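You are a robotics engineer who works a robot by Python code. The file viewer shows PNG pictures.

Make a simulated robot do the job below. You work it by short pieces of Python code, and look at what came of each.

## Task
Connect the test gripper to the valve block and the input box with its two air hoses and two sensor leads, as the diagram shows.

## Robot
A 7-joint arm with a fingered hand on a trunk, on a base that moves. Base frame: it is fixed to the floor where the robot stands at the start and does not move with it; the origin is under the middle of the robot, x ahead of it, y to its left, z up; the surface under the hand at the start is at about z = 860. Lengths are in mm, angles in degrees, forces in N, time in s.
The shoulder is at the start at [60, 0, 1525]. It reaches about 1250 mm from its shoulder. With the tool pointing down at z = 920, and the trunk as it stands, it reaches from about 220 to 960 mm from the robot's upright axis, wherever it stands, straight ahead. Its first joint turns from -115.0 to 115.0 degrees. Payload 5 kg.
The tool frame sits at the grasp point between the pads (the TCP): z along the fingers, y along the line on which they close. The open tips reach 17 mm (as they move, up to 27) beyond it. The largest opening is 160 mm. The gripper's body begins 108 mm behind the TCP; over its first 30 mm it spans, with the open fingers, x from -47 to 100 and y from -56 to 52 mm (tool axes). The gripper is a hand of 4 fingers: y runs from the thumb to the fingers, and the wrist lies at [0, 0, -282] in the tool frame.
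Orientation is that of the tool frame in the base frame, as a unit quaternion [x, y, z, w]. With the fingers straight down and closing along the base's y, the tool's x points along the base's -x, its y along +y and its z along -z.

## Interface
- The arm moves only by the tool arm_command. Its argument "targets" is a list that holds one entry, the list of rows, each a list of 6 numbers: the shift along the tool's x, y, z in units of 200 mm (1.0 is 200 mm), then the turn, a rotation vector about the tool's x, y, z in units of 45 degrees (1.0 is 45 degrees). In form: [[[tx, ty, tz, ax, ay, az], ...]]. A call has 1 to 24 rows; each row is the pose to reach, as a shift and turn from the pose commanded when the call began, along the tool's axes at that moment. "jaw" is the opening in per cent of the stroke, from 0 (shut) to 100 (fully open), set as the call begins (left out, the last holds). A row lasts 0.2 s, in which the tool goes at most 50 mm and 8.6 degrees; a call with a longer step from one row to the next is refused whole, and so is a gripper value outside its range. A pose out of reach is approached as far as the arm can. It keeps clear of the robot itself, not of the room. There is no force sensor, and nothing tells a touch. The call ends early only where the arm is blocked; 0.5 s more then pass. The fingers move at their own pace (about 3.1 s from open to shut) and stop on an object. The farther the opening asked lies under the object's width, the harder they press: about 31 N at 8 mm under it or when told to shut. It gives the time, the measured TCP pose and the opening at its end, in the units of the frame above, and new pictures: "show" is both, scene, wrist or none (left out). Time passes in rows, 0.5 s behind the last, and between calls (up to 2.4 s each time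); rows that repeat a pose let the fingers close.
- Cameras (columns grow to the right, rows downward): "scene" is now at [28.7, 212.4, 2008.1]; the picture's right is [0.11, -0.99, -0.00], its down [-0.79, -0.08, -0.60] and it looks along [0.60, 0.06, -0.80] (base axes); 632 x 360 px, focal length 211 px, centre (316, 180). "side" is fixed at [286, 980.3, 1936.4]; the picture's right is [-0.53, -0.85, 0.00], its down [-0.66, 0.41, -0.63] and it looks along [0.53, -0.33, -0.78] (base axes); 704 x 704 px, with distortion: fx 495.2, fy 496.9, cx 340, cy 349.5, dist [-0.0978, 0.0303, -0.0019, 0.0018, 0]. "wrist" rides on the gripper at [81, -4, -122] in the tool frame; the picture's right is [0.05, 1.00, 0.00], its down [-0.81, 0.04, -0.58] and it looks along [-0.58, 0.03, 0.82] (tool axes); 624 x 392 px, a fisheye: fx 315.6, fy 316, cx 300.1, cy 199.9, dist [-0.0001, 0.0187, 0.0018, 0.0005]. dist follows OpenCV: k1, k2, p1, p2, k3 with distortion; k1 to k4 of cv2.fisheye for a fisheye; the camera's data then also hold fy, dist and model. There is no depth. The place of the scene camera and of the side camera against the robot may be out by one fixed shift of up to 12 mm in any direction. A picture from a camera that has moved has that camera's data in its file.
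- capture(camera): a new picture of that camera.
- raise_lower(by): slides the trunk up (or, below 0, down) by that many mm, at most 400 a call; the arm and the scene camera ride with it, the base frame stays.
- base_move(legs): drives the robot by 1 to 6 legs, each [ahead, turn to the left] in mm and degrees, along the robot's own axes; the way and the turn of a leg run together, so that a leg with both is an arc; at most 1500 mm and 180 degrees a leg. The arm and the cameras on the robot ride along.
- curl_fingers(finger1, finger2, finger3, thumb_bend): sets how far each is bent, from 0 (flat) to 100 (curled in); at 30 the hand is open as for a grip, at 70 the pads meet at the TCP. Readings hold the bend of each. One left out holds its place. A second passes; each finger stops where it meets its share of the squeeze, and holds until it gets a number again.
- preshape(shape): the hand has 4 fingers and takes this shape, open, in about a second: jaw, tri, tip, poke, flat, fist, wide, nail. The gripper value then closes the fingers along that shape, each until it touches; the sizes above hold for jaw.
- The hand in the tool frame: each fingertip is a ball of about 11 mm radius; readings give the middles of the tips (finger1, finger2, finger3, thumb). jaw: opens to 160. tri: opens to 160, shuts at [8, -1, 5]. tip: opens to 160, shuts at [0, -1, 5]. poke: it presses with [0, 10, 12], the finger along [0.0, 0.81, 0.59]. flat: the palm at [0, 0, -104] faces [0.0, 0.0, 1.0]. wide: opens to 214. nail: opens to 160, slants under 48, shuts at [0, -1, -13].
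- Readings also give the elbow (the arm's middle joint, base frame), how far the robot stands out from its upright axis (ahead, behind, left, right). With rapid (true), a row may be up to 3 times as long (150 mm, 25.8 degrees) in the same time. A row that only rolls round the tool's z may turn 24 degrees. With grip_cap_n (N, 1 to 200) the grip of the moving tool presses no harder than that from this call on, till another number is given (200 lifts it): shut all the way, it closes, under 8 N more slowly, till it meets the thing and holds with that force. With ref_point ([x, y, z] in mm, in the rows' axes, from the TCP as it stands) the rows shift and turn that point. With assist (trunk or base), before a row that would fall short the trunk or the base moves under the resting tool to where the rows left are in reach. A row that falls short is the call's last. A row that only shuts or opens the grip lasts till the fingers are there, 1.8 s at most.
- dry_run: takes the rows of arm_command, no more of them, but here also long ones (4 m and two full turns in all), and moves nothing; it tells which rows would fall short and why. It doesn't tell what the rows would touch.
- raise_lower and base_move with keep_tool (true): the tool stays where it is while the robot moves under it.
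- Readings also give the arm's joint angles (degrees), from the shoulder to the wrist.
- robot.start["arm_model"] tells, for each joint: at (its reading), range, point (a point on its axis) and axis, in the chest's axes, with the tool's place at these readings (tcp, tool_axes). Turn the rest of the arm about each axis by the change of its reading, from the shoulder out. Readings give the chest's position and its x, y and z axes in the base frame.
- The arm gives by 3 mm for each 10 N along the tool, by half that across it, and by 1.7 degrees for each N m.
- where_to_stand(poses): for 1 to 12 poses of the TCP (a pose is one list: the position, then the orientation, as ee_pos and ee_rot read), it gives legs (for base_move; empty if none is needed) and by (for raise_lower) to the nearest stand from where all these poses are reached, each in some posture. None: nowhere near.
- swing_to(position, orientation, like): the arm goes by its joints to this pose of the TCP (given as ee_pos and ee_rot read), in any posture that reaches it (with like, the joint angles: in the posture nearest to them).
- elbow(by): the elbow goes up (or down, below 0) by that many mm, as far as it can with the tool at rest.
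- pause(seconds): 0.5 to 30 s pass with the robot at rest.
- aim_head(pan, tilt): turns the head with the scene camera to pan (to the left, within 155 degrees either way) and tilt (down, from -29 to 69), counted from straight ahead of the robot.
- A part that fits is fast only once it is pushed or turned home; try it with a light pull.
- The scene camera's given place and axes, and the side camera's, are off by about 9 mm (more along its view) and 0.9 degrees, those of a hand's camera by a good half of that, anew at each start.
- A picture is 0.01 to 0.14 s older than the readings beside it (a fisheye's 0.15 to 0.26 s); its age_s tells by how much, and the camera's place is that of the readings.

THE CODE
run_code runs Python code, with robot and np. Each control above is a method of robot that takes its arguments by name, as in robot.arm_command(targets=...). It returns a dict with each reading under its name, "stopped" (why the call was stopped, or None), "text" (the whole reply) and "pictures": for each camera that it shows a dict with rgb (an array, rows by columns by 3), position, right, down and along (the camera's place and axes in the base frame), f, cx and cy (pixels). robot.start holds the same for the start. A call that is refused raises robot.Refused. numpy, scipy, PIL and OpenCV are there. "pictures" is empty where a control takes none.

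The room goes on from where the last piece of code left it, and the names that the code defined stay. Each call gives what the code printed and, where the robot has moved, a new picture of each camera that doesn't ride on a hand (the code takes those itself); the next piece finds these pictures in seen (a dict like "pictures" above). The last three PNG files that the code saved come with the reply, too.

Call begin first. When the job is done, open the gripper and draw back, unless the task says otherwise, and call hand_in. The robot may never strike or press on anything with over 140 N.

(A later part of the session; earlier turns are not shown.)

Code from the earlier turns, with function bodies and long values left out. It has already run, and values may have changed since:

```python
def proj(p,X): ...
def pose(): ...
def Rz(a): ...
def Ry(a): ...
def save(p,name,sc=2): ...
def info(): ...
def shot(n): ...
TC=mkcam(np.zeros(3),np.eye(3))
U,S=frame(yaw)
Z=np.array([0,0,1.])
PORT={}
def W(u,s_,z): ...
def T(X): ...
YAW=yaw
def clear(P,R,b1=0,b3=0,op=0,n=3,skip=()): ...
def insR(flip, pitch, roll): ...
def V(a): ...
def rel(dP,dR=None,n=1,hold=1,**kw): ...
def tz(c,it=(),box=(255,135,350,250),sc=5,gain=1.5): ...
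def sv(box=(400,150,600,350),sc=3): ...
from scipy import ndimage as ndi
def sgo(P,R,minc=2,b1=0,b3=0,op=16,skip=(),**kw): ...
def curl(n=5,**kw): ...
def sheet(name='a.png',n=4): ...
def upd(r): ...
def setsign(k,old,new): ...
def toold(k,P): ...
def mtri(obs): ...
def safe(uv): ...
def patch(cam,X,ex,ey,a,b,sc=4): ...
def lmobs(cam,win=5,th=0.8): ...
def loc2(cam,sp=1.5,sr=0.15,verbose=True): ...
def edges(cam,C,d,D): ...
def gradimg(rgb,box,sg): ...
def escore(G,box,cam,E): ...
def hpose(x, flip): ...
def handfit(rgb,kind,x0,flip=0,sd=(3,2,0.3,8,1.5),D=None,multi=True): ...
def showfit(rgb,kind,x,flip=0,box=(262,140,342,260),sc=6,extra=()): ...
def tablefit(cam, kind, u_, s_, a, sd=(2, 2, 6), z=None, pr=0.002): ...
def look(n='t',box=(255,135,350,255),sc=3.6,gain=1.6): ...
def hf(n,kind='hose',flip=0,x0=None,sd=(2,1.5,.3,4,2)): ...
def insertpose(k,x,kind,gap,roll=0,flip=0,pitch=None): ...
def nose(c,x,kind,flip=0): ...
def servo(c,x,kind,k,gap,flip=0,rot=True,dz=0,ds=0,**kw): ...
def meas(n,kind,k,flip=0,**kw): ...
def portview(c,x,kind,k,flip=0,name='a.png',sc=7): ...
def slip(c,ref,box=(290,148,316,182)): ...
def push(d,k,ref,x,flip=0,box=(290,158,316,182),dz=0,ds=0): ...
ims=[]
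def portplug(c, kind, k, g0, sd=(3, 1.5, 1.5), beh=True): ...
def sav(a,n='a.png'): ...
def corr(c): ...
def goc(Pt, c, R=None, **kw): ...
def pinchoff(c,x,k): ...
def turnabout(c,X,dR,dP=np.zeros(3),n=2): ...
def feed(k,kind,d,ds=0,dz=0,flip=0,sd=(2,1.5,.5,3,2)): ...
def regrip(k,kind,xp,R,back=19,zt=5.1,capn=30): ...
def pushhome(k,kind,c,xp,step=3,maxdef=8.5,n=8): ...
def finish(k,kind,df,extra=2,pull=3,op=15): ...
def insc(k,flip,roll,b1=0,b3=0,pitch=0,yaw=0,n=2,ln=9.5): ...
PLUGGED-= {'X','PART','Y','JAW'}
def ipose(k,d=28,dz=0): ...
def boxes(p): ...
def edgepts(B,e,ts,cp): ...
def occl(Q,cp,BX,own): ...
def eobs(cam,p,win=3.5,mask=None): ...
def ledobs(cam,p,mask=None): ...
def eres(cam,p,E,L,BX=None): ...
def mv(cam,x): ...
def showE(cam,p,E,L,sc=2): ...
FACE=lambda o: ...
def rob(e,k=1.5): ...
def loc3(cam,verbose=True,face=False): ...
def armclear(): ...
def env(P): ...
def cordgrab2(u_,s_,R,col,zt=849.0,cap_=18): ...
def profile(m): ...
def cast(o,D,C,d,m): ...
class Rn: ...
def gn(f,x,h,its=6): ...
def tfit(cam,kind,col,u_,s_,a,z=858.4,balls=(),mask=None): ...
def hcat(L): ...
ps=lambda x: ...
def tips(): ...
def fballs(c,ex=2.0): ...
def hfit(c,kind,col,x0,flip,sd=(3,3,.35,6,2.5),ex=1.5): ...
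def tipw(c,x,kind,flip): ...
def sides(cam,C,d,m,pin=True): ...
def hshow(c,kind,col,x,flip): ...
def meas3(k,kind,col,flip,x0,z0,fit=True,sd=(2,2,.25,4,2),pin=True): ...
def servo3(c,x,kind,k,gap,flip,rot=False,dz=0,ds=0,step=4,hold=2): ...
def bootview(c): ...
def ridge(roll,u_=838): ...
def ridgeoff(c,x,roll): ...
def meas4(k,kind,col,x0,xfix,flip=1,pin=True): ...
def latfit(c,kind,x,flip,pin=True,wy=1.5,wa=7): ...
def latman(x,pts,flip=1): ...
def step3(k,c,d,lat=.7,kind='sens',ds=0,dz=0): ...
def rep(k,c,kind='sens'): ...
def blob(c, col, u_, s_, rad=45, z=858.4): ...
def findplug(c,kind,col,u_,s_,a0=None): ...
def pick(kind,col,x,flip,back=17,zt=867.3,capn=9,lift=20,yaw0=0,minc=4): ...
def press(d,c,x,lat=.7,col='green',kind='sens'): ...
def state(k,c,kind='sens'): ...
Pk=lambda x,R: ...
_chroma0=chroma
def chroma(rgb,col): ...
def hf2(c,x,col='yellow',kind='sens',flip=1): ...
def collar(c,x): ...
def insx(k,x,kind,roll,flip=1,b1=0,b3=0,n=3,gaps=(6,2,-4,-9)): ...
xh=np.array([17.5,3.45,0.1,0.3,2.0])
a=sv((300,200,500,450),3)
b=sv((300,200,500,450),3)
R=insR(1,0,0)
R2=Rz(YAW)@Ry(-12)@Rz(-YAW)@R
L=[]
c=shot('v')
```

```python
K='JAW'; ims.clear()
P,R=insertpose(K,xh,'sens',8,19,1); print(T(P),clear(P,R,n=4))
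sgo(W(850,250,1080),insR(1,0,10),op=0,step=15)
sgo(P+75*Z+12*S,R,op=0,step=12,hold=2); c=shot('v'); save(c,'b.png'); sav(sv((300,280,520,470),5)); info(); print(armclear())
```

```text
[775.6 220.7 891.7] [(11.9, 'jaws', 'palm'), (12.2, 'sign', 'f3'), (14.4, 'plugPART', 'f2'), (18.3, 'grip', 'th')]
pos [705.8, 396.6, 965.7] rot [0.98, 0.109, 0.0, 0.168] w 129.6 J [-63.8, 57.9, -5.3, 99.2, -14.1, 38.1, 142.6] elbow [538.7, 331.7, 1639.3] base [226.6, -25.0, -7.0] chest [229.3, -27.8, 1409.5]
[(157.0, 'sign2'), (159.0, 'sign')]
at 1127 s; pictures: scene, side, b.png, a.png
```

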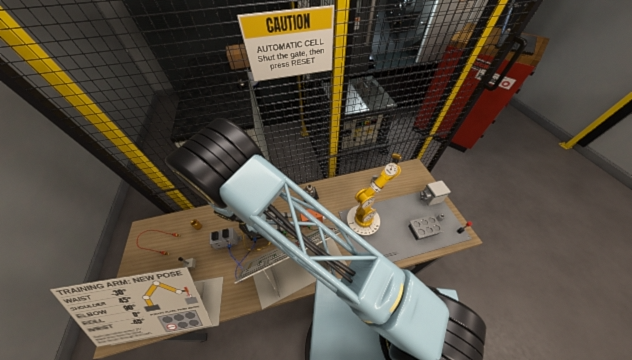

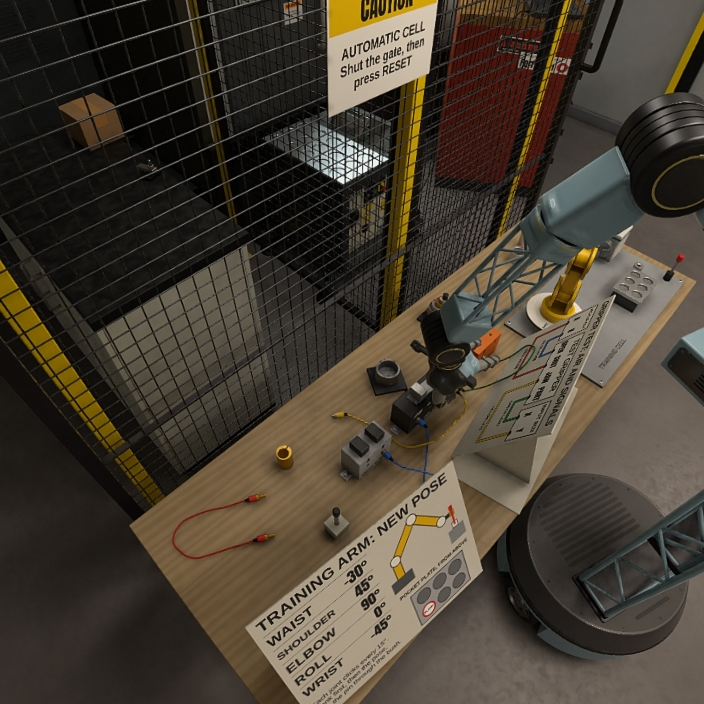

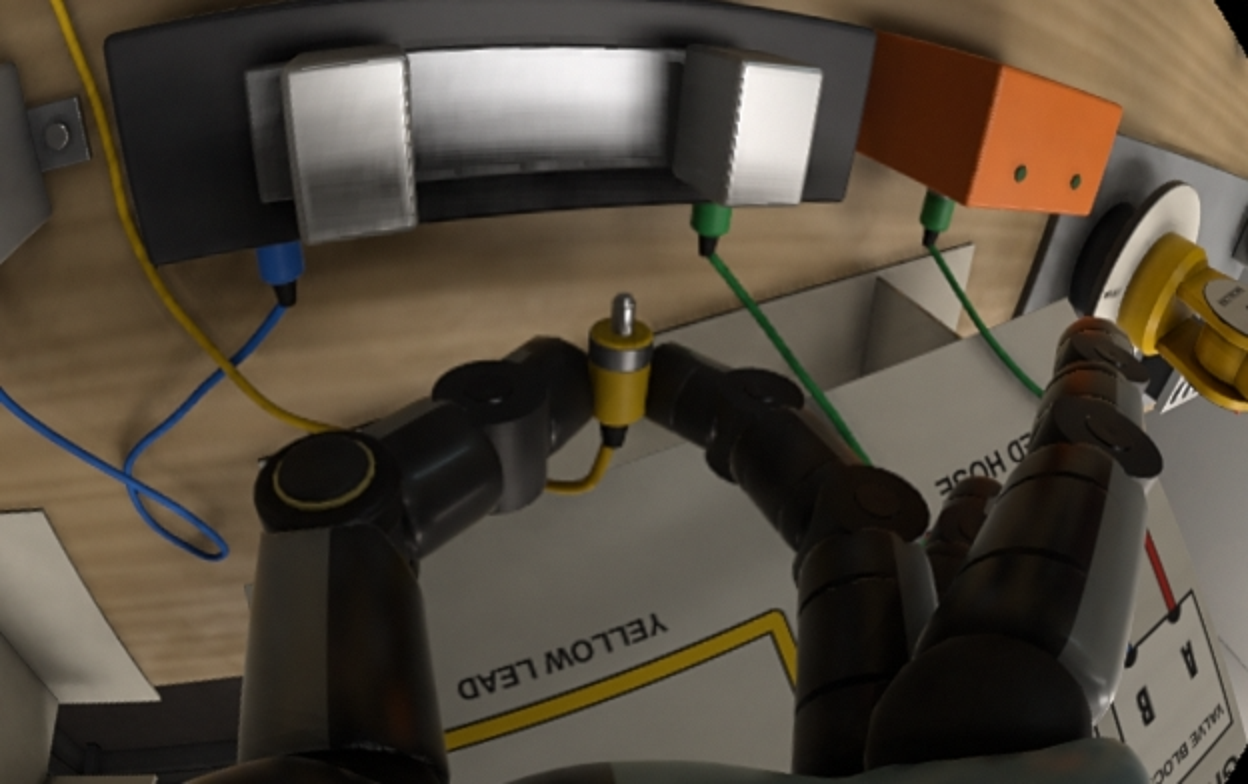

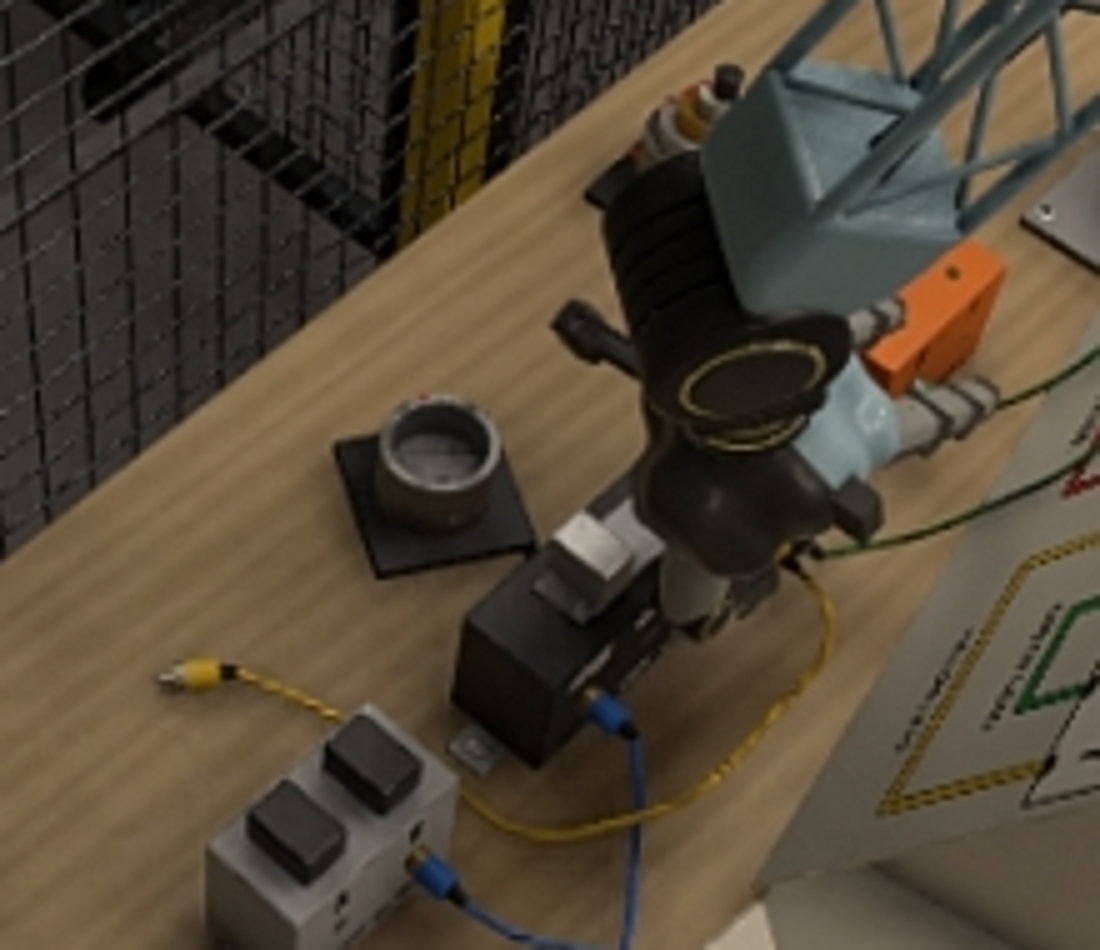

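```python
def chroma(rgb,col):
    if col!='yellow': return _chroma0(rgb,col)
    f=rgb.astype(np.float32); r,g,b=f[...,0],f[...,1],f[...,2]; L=ndi.gaussian_filter(f.max(2),0.5)+6
    return np.clip((((g-b)-0.5*(r-g))/L-0.2)/0.3,0,1)
ims.clear()
cs=[shot('m') for i in range(3)]; c=dict(cs[0]); c['rgb']=np.mean([q['rgb'] for q in cs],0).astype(np.uint8)
x1,im=hfit(c,'sens','yellow',xh,1,sd=(.1,3,2,4,2)); x2=latfit(c,'sens',np.array(x1),1,True)
sav(hcat([hshow(c,'sens','yellow',x1,1),hshow(c,'sens','yellow',x2,1)])); sav(tz(c,box=(285,140,335,230),sc=11,gain=2),'b.png')
for xx in (x1,x2):
    C,d=hpose(xx,1); print([proj(TC,C-l*d).round(1).tolist() for l in (-9.5,-7,-.3,30)])
```

```text
hfit [17.45, 3.84, 0.31, -0.18, 3.66] 11.1
   lat [17.45, 3.48, 0.31, -0.98, 3.66] 0.71
[[312.4, 148.1], [312.0, 152.8], [311.0, 165.1], [306.9, 213.8]]
[[310.8, 148.0], [310.5, 152.8], [309.7, 165.1], [306.5, 213.8]]
at 1127 s; pictures: a.png, b.png
```

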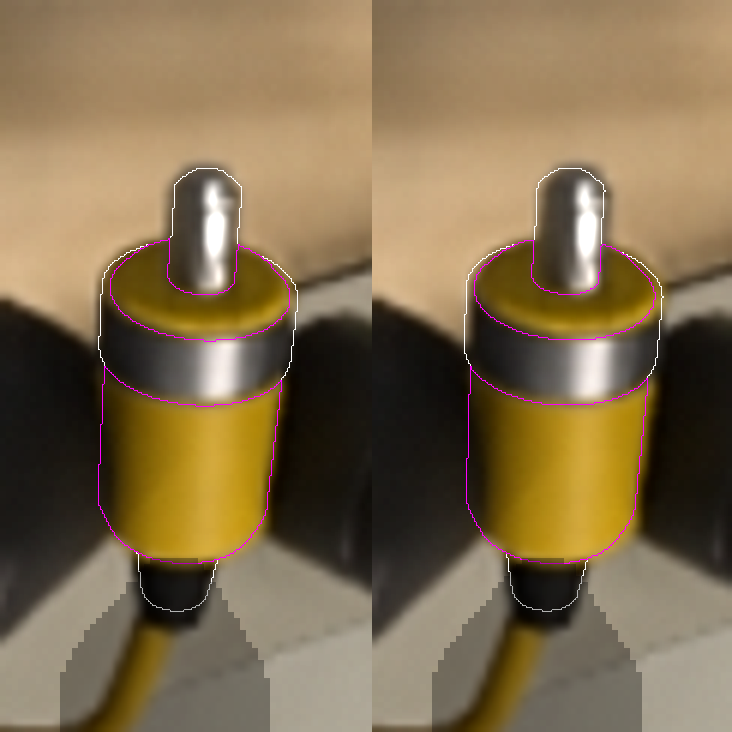

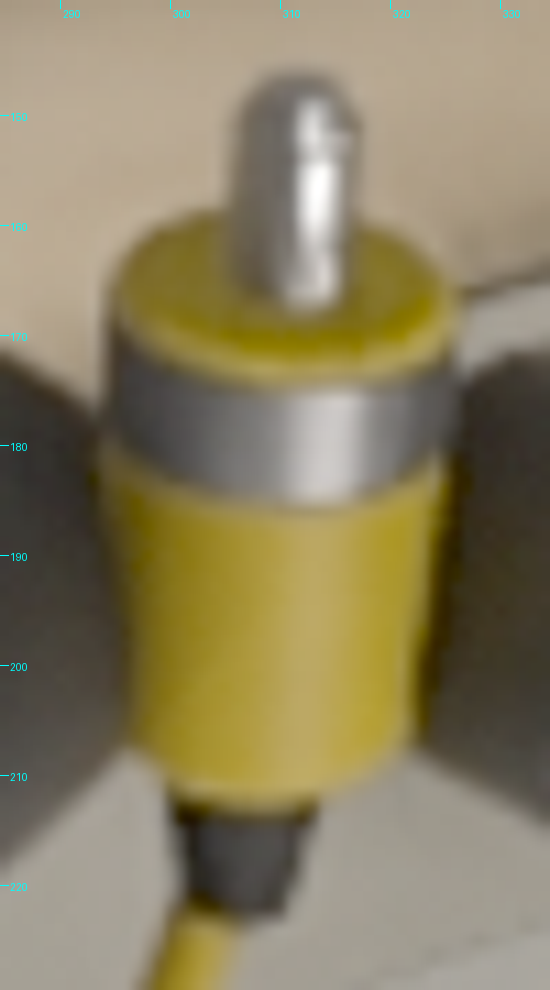

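```python
xh=latman(x1,[(-7,311.2),(-.3,310.4),(30,306.5)]); xh[2]=0.35; xh[4]=3.3
for r in (15,17,19,21): print(r,insx(K,xh,'sens',r))
P,R=insertpose(K,xh,'sens',7,18,1); ims.clear(); REF=c
sgo(P+25*Z,R,op=0,step=10,hold=1); c=loc3(shot('m')); print(slip(c,REF,box=(300,170,322,215))); 
dP=c['P']-pose()[0]
sgo(P-dP,R,op=0,step=6,hold=2); c=loc3(shot('m')); state(K,c); save(c,'b.png')
```

```text
man [17.45, 3.6, 0.31, -0.43, 3.66] [ 0.1 -0.1  0. ]
15 [(-0.5, 'grip', 'th'), (3.8, 'plugPART', 'f2'), (8.3, 'jaws', 'f1')]
17 [(-0.5, 'grip', 'th'), (4.7, 'plugPART', 'f2'), (8.7, 'jaws', 'f1')]
19 [(-0.5, 'grip', 'th'), (5.4, 'plugPART', 'f2'), (7.3, 'jaws', 'palm')]
21 [(-1.0, 'grip', 'th'), (4.6, 'jaws', 'palm'), (6.2, 'plugPART', 'f2')]
loc3 dP [ 1.4  0.4 -0.1] sd [0.04, 0.04, 0.09] dR [0.1, 0.02, -0.09] n 110 chi 0.55
(np.float64(0.0), np.float64(0.0), 0.99)
loc3 dP [-0.2  0.7 -0.4] sd [0.08, 0.05, 0.1] dR [0.06, 0.04, -0.14] n 57 chi 0.64
  tip-port [-7.8, 0.11, -0.37] dir [0.1 0.4]
at 1130 s; pictures: scene, side, b.png
```

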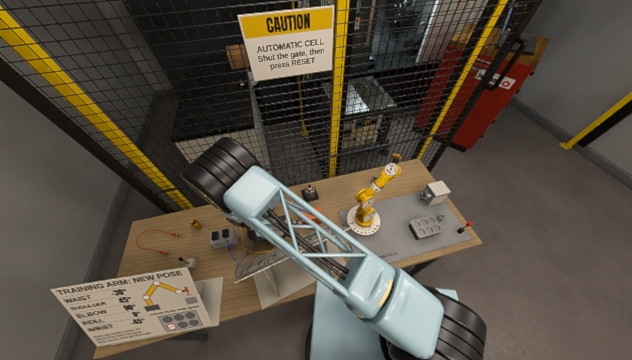

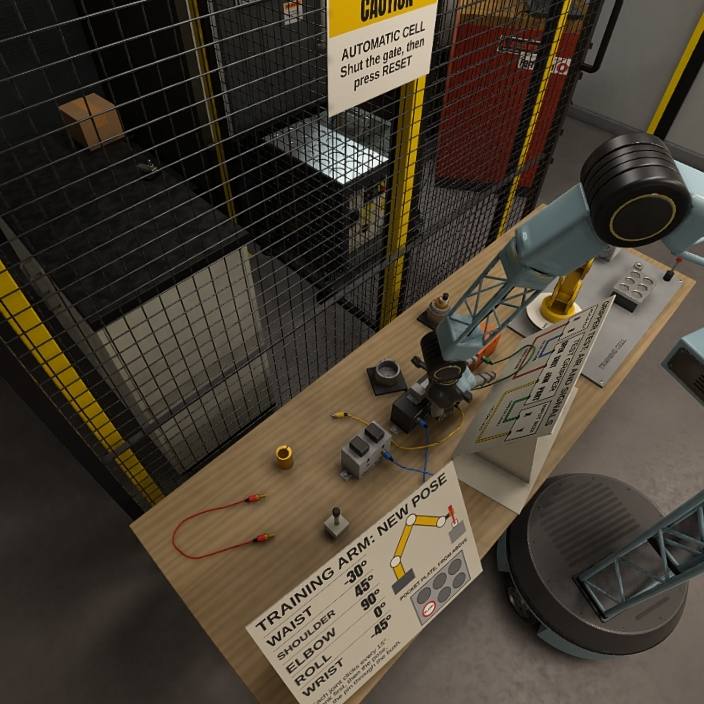

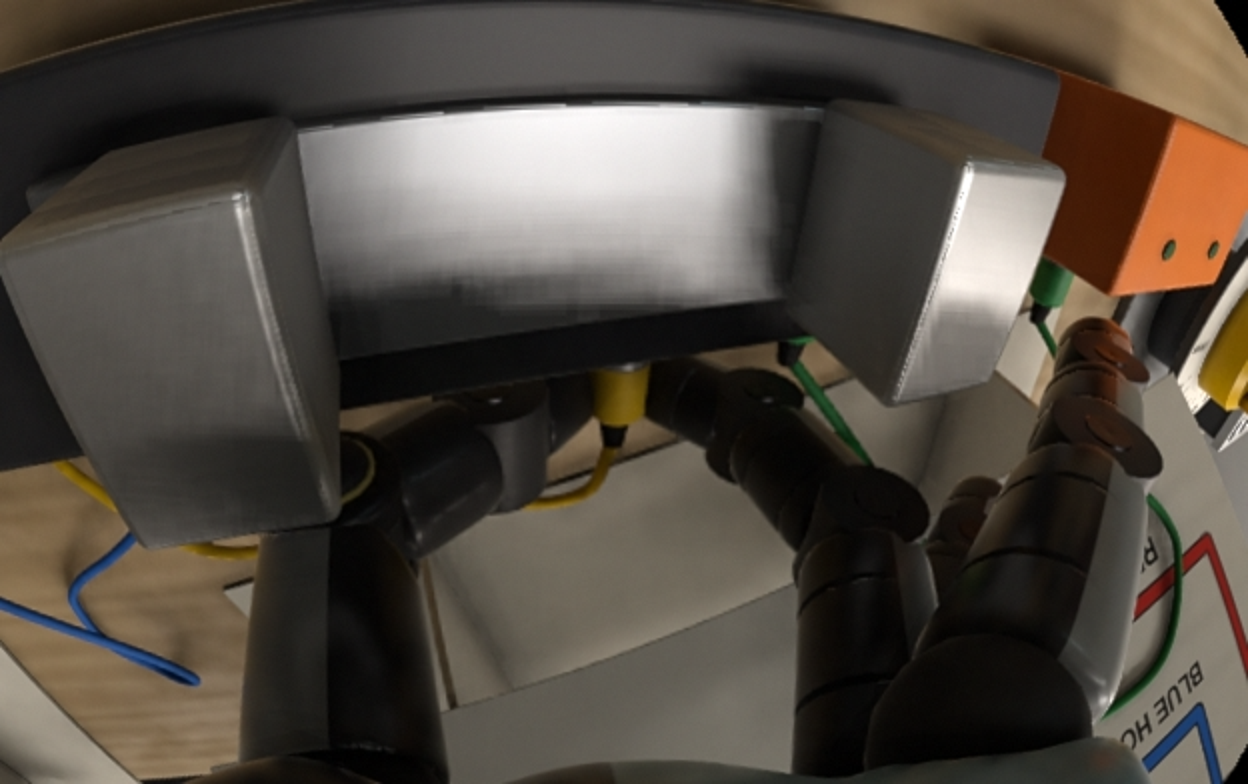

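```python
ims.clear()
rel([0,0,0],-1.2*S,n=1); c=loc3(shot('m'),verbose=False); e=state(K,c)
servo3(c,xh,'sens',K,2.5,1); c=loc3(shot('m'),verbose=False); e=state(K,c)
if abs(e[1])>.4 or abs(e[2])>.4:
    servo3(c,xh,'sens',K,2,1); c=loc3(shot('m'),verbose=False); e=state(K,c)
CUM=[e[0]]
for d,l in ((1.5,.7),(1.5,.5),(2,.3),(2,.0),(2.5,0)):
    c=step3(K,c,d,l)
sheet(n=5)
```

```text
tip-port [-7.06, 0.92, -0.36] dir [0.1 1.4]
  tip-port [-3.15, -0.84, -0.3] dir [0.  1.2]
  tip-port [-1.72, 0.07, 0.55] dir [0.  1.3]
   1133.1 cmd -0.2 tip-port [-0.71, 0.12, 0.23] [-0.3, 16.4, 7.5] [-0.6, -14.0, 1.8]
   1133.8 cmd 1.3 tip-port [0.12, 0.17, 0.14] [-0.3, 16.4, 7.5] [-0.6, -14.0, 1.8]
   1134.8 cmd 3.3 tip-port [2.12, 0.11, 0.43] [-0.3, 16.4, 7.5] [-0.6, -14.0, 1.8]
   1135.5 cmd 5.3 tip-port [2.37, 0.23, -0.14] [-0.3, 16.4, 7.5] [-0.6, -14.0, 1.8]
   1136.2 cmd 7.8 tip-port [3.83, 0.16, 0.42] [-0.3, 16.4, 7.5] [-0.6, -14.0, 1.8]
at 1136 s; pictures: scene, side, a.png
```

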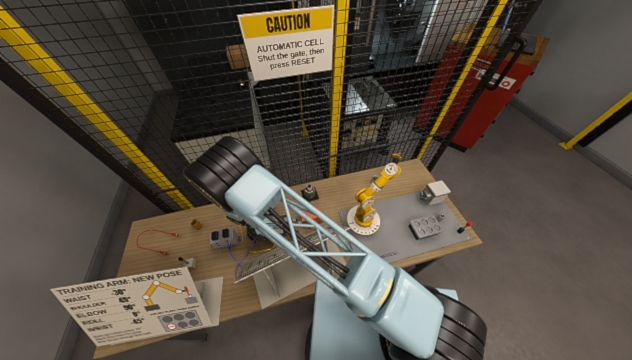

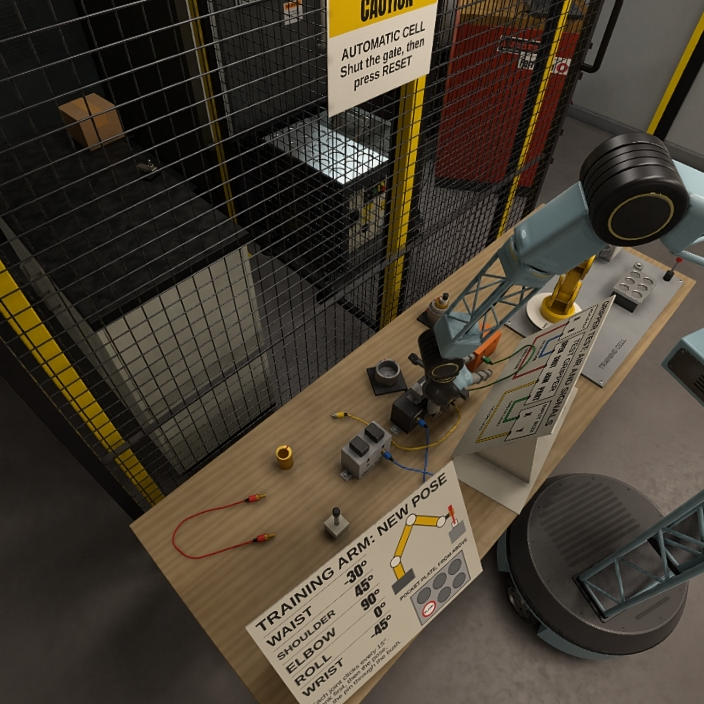

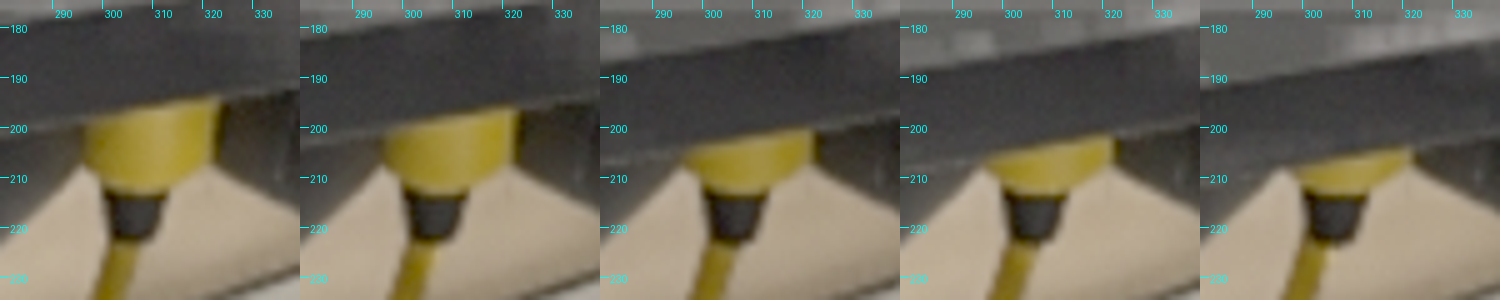

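```python
ims.clear()
for i in range(5):
    c=step3(K,c,2.3,0)
    tp,dw=tipw(c,xh,'sens',1); t=T(tp-PORT[K])[0]
    if CUM[0]-t>7 : break
sheet(n=5)
```

```text
1136.9 cmd 10.1 tip-port [4.76, 0.41, -0.04] [-0.3, 16.4, 7.5] [-0.6, -14.0, 1.8]
   1137.7 cmd 12.4 tip-port [8.1, 0.36, -0.01] [-0.3, 16.4, 7.5] [-0.6, -14.0, 1.8]
   1138.3 cmd 14.7 tip-port [9.25, 0.32, -0.2] [-0.3, 16.4, 7.5] [-0.6, -14.0, 1.8]
   1139.0 cmd 17.0 tip-port [9.51, 0.17, -0.02] [-0.3, 16.4, 7.5] [-0.6, -14.0, 1.8]
at 1139 s; pictures: scene, side, a.png
```

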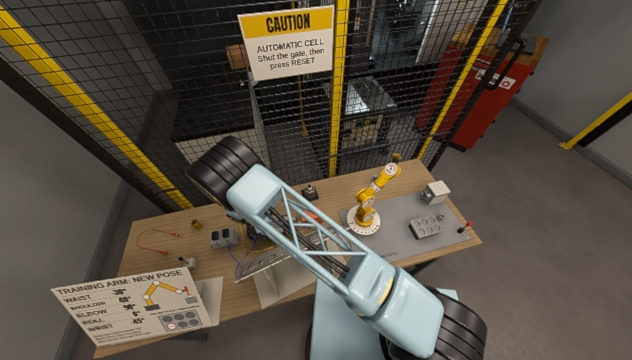

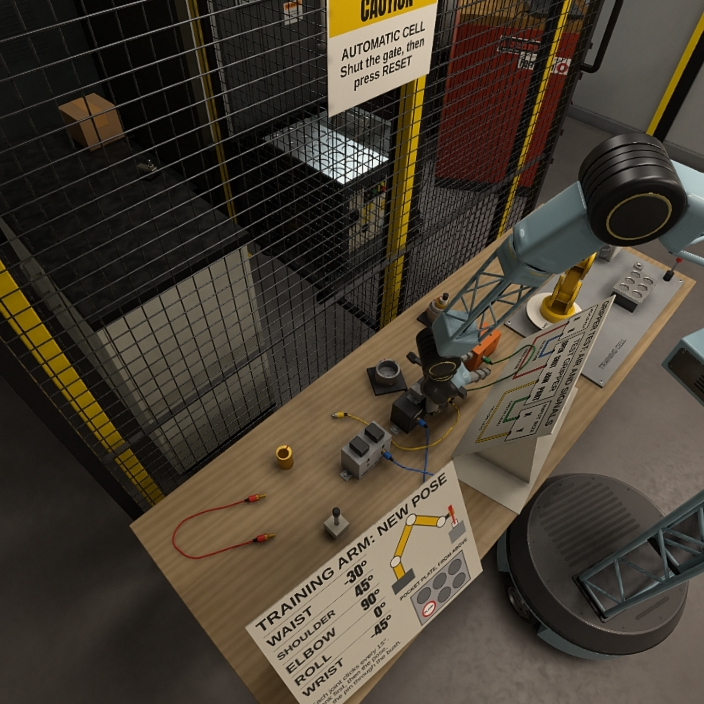

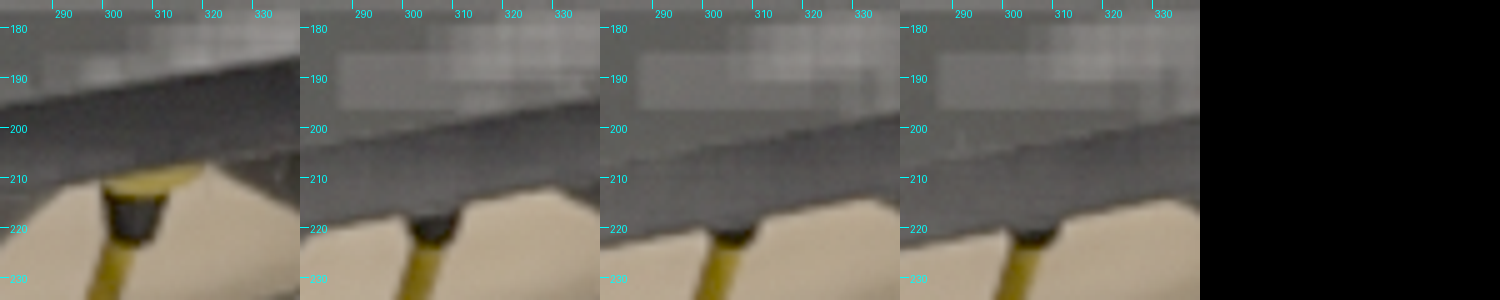

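```python
ims.clear()
for d in (-5,-3,-3,10,-7):
    c=step3(K,c,d,0)
R=pose()[1]
rel(4*R[:,1]-1*U,n=3,hold=2,jaw=16); c=look('r0')
rel(-30*R[:,2]-4*U,n=4); c=look('r1')
rel(70*Z,n=4); c=shot('r2'); save(c,'b.png'); PLUGGED.add('JAW'); info()
```

```text
1139.7 cmd 12.0 tip-port [9.38, 0.08, -0.15] [-0.3, 16.4, 7.5] [-0.6, -14.0, 1.8]
   1140.4 cmd 9.0 tip-port [9.07, -0.02, 0.13] [-0.3, 16.4, 7.5] [-0.6, -14.0, 1.8]
   1141.1 cmd 6.0 tip-port [8.78, -0.08, 0.26] [-0.3, 16.4, 7.5] [-0.6, -14.0, 1.8]
   1141.8 cmd 16.0 tip-port [9.15, 0.11, -0.06] [-0.3, 16.4, 7.5] [-0.6, -14.0, 1.8]
   1142.5 cmd 9.0 tip-port [9.12, -0.06, -0.06] [-0.3, 16.4, 7.5] [-0.6, -14.0, 1.8]
r0 1144.0 [790.2 215.3 893.3] 26.0 [0.0, 23.6, 7.1] [0.0, -25.6, 4.6] [1.0, 63.0, 2.0, 63.0]
r1 1145.2 [788.9 224.7 922. ] 25.2 [0.0, 23.6, 7.1] [0.0, -25.6, 4.6] [1.0, 63.0, 1.0, 64.0]
pos [718.8, 391.2, 991.4] rot [0.982, 0.099, 0.004, 0.158] w 25.2 J [-62.5, 55.0, -5.7, 100.4, -13.1, 38.3, 141.1] elbow [539.2, 313.7, 1660.4] base [226.6, -25.0, -7.0] chest [229.7, -29.5, 1408.0]
at 1146 s; pictures: scene, side, b.png
```

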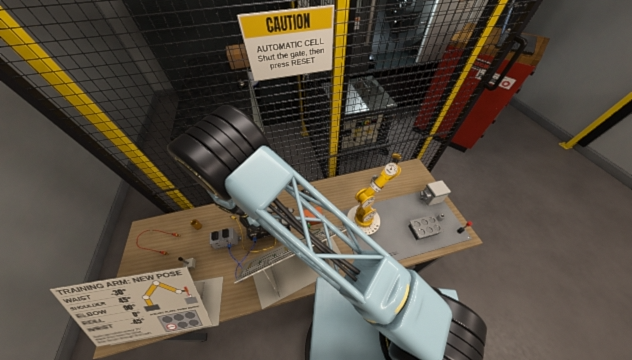

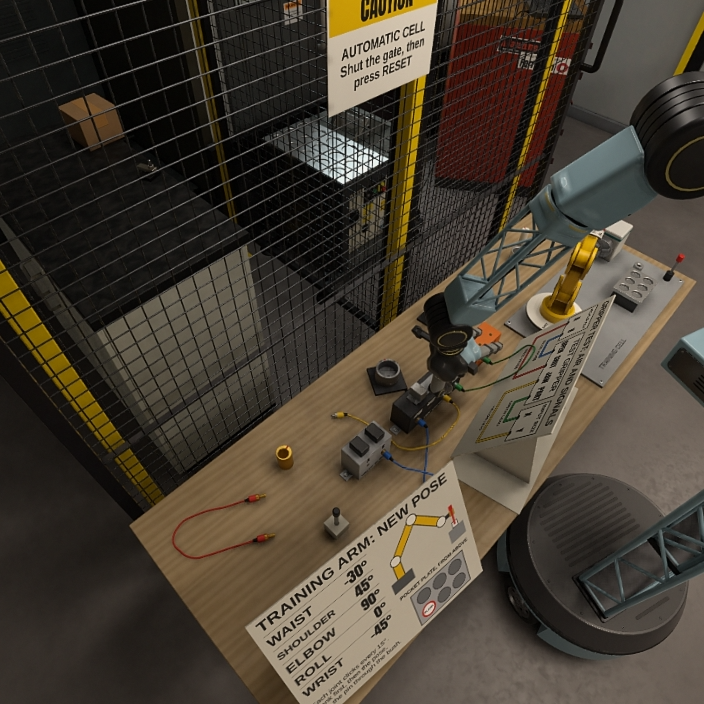

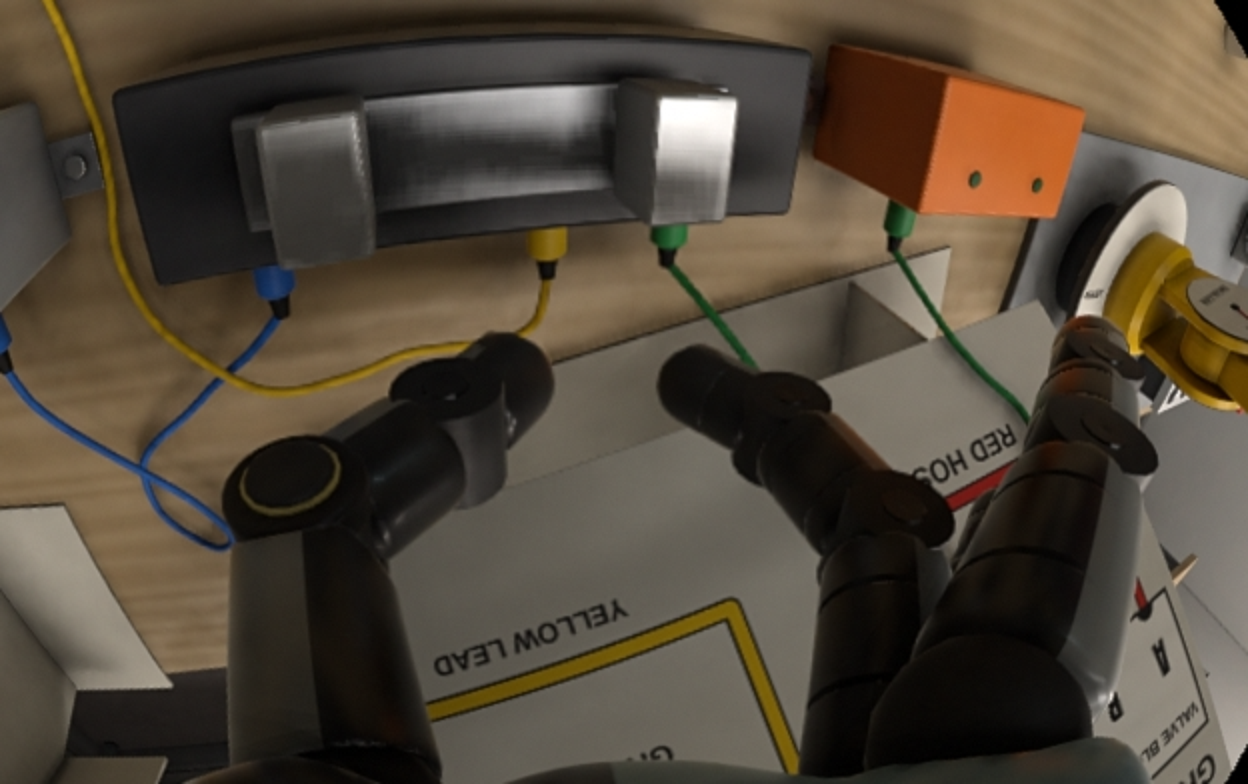

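```python
sgo(W(900,300,1060),V(-170),op=8,jaw=15)
sgo(W(985,415,950),V(-140),op=8,hold=2); c=shot('v'); save(c,'b.png'); info()
x,im=findplug(c,'sens','yellow',985,418,40); sav(im)
R=V(x[2]-180); print(clear(Pk(x,R),R,op=8))
```

```text
go: off by [ 1.6 -0.1  2.9]
pos [872.5, 619.6, 952.9] rot [0.896, 0.444, 0.005, -0.001] w 23.6 J [-49.6, 75.9, 14.2, 54.5, -18.0, 50.8, 94.5] elbow [647.5, 302.4, 1491.5] base [226.6, -25.0, -7.0] chest [229.8, -29.7, 1408.5]
tfit [965.57, 426.89, 53.33] 21.4
[(20.0, 'table', 'f2'), (22.4, 'cup', 'f3'), (33.3, 'valve', 'th')]
at 1150 s; pictures: scene, side, b.png, a.png
```

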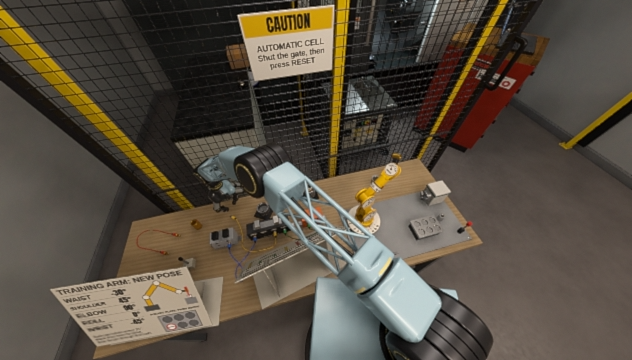

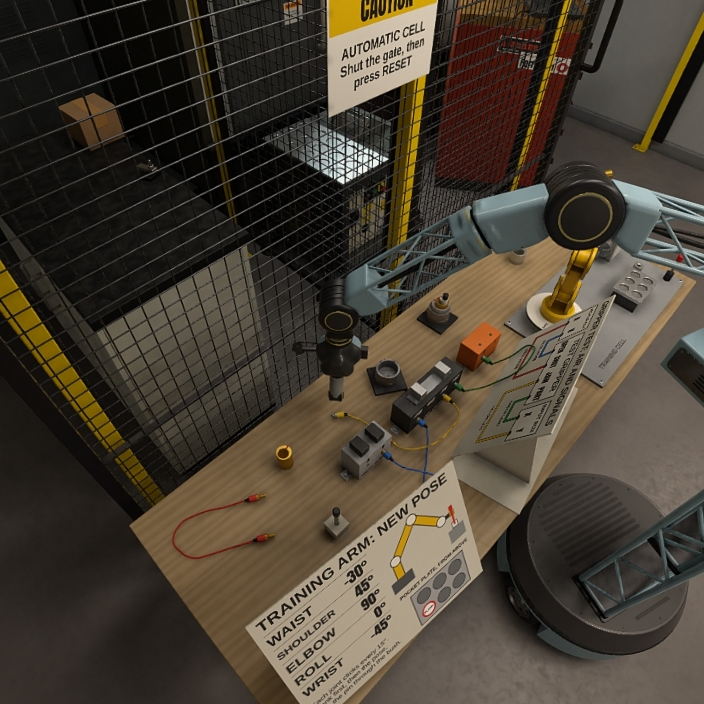

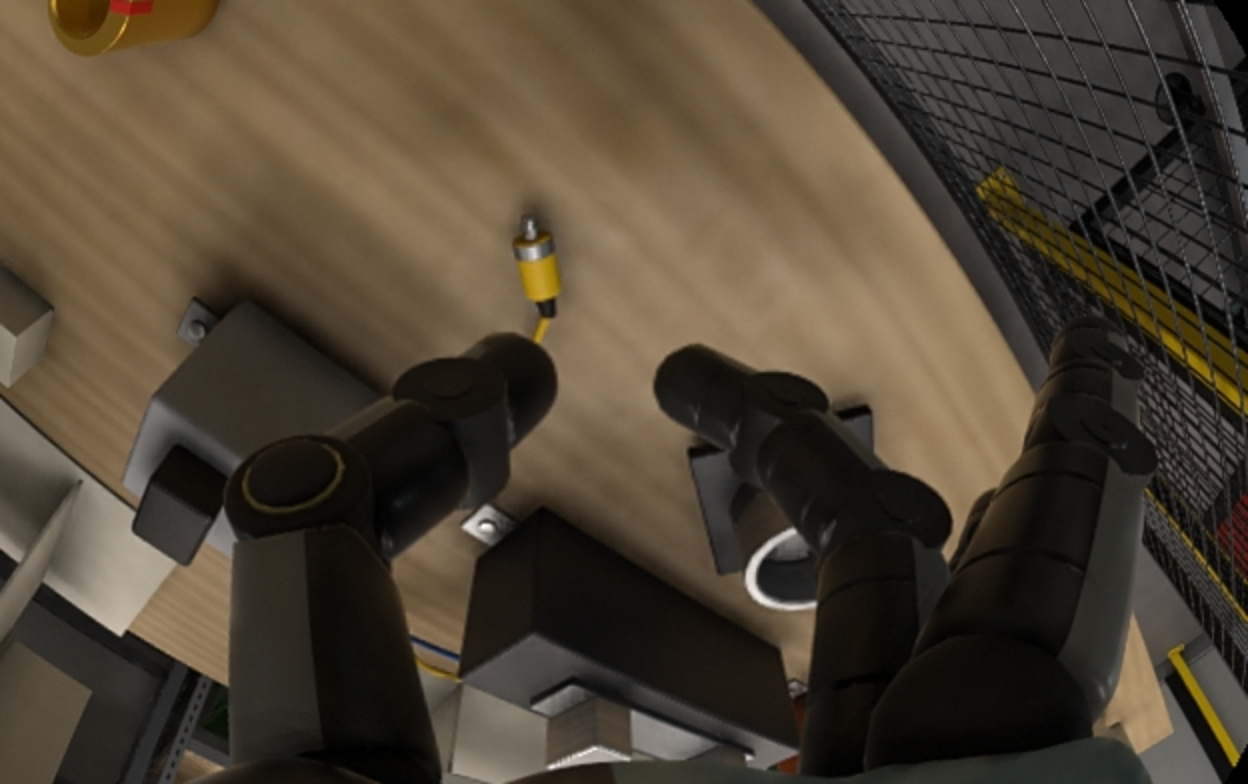

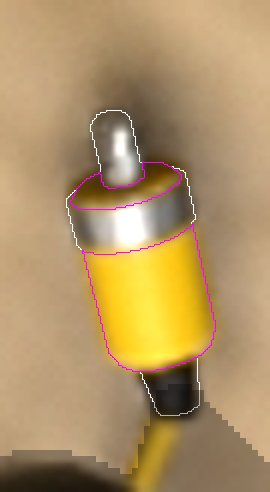

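```python
ims.clear()
c,xh=pick('sens','yellow',x,1,back=17.5); sheet(n=3); sav(hshow(c,'sens','yellow',xh,1),'b.png'); print(xh)
```

```text
tfit [966.53, 427.3, 52.99] 40.2
[(172.0, 'sol'), (188.0, 'sign')]
pk0 1151.5 [965.9 424.4 869.3] 23.9 [-0.2, 22.8, 6.1] [-0.2, -25.4, 3.9] [1.0, 64.0, 1.0, 64.0]
pk1 1152.8 [965.7 425.5 868. ] 9.9 [-0.2, 13.4, 6.1] [0.1, -18.2, 3.7] [7.0, 69.0, 6.0, 67.0]
pk 1155.2 [964.7 425.1 887.7] 127.8 [-0.2, 13.4, 6.1] [0.1, -18.2, 3.7] [4.0, 69.0, 6.0, 67.0]
   hfit [15.34, 0.42, 11.86, -2.22, -1.54] 115.6
[15.3  0.4 11.9 -2.2 -1.5]
at 1155 s; pictures: scene, side, a.png, b.png
```

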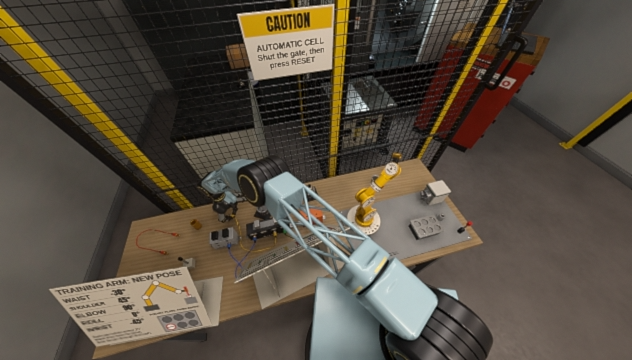

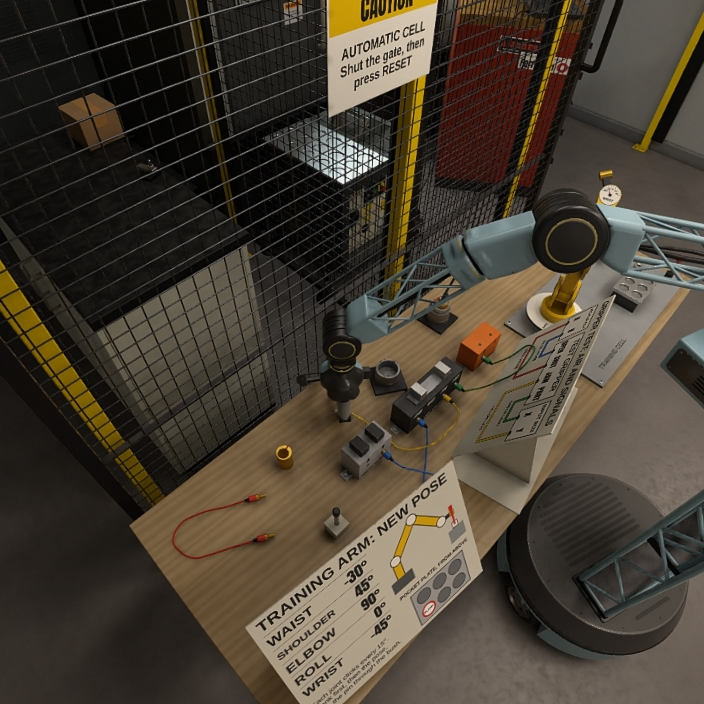

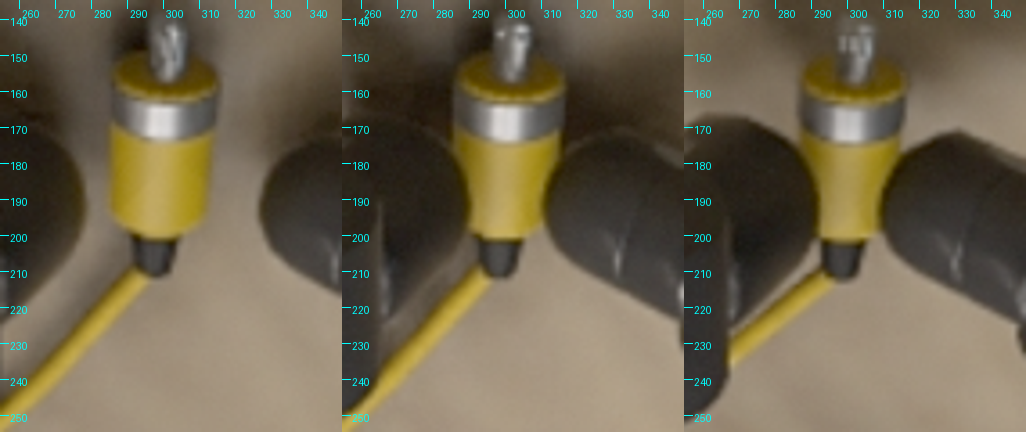

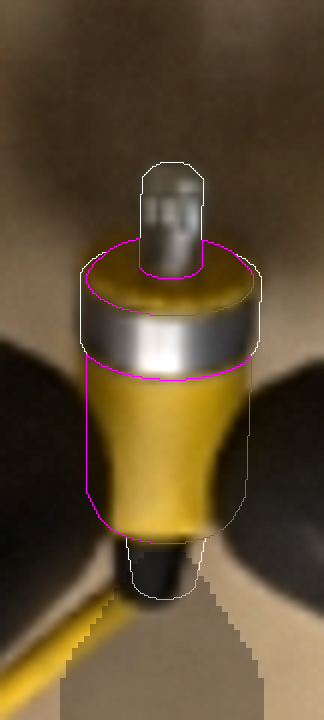

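```python
ims.clear(); L=[]
sgo(W(940,405,960),V(-140),op=0,step=12); look()
sgo(W(880,385,1060),V(-170),op=0,step=12); look(); L.append(sv((300,280,520,470),3))
sgo(W(830,310,1170),V(-180),op=0,step=12); look(); L.append(sv((300,280,520,470),3))
sgo(W(830,200,1170),V(-180),op=0,step=12); c=look(); L.append(sv((300,280,520,470),3))
sheet(n=4); sav(hcat(L),'b.png')
```

```text
t 1157.1 [940.1 405.3 958.7] 127.8 [-0.2, 13.4, 6.1] [0.1, -18.2, 3.7] [4.0, 69.0, 6.0, 67.0]
t 1159.6 [ 878.9  385.3 1059.9] 127.7 [-0.2, 13.4, 6.1] [0.1, -18.2, 3.7] [4.0, 69.0, 6.0, 67.0]
t 1162.4 [ 829.6  310.1 1169.3] 127.7 [-0.2, 13.4, 6.1] [0.1, -18.2, 3.7] [4.0, 69.0, 6.0, 67.0]
t 1165.1 [ 828.9  199.1 1170.5] 127.7 [-0.2, 13.4, 6.1] [0.1, -18.2, 3.7] [4.0, 69.0, 6.0, 67.0]
at 1165 s; pictures: scene, side, a.png, b.png
```

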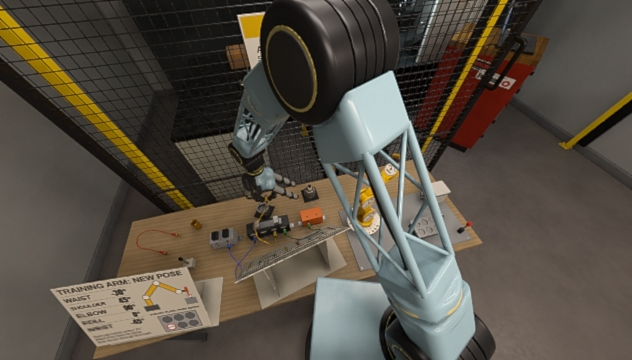

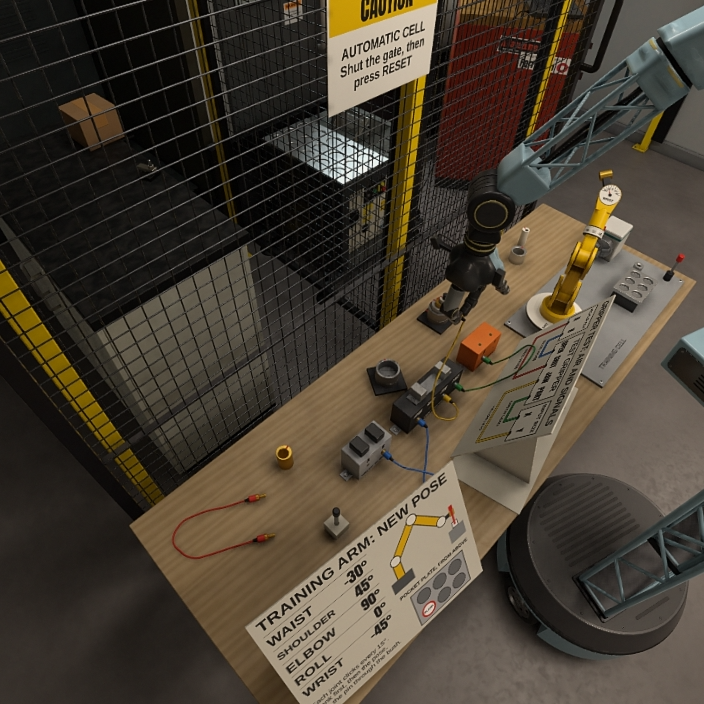

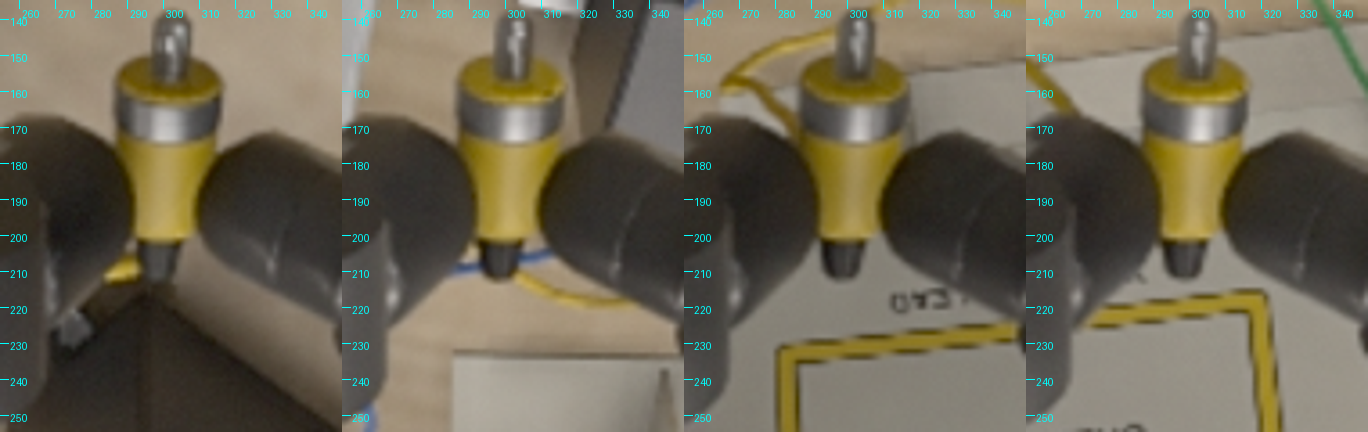

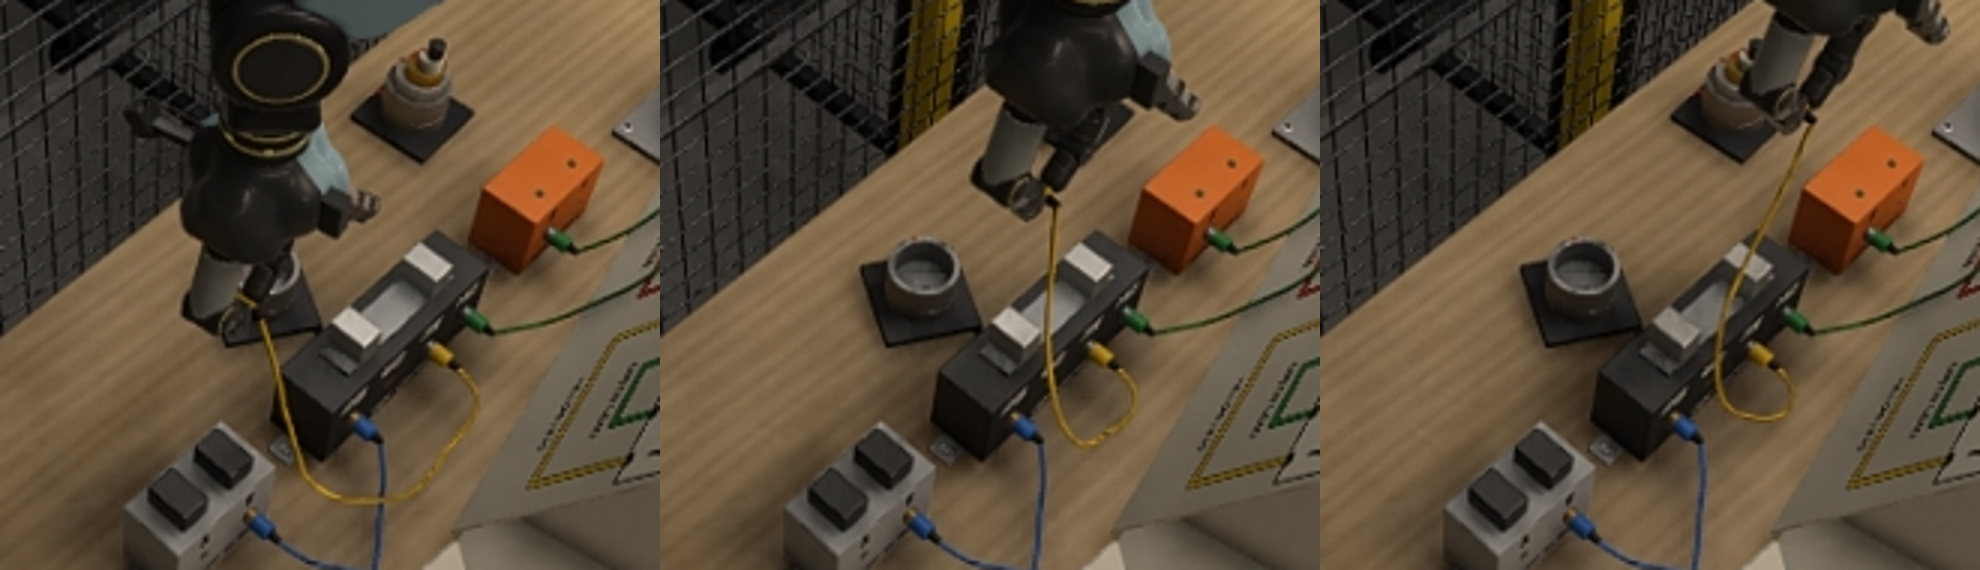

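```python
ims.clear(); L=[]
def avg(n=3):
    cs=[shot('m') for i in range(n)]; c=dict(cs[0]); c['rgb']=np.mean([q['rgb'] for q in cs],0).round().astype(np.uint8); return c
c=avg(); x1,im=hfit(c,'sens','yellow',[16.4,0,11.3,0,0],1,sd=(3,3,.3,4,2)); x2=latfit(c,'sens',np.array(x1),1,True); sav(hshow(c,'sens','yellow',x2,1),'c.png')
sgo(W(800,110,1205),V(-180),op=0,step=12); L.append(sv((330,260,550,450),3))
sgo(W(805,70,1100),insR(1,0,15),op=0,step=12); L.append(sv((330,260,550,450),3))
RR=33; Xr,nr=ridge(RR); Rr=insR(1,0,RR)
sgo(Xr+45*nr-Rr@np.array([0,.3,10.5]),Rr,op=0,step=12,hold=2); c=look(); L.append(sv((330,260,550,450),3)); save(c,'b.png'); sav(hcat(L))
```

```text
hfit [16.1, 0.58, 11.27, -2.95, -0.68] 99.0
   lat [16.1, -0.45, 11.27, 0.27, -0.68] 0.7
go: off by [2.1 2.2 0.7]
t 1172.9 [838.  105.6 983.1] 127.4 [-0.2, 13.4, 6.1] [-0.1, -17.2, 3.5] [4.0, 69.0, 5.0, 67.0]
at 1173 s; pictures: scene, side, c.png, b.png, a.png
```

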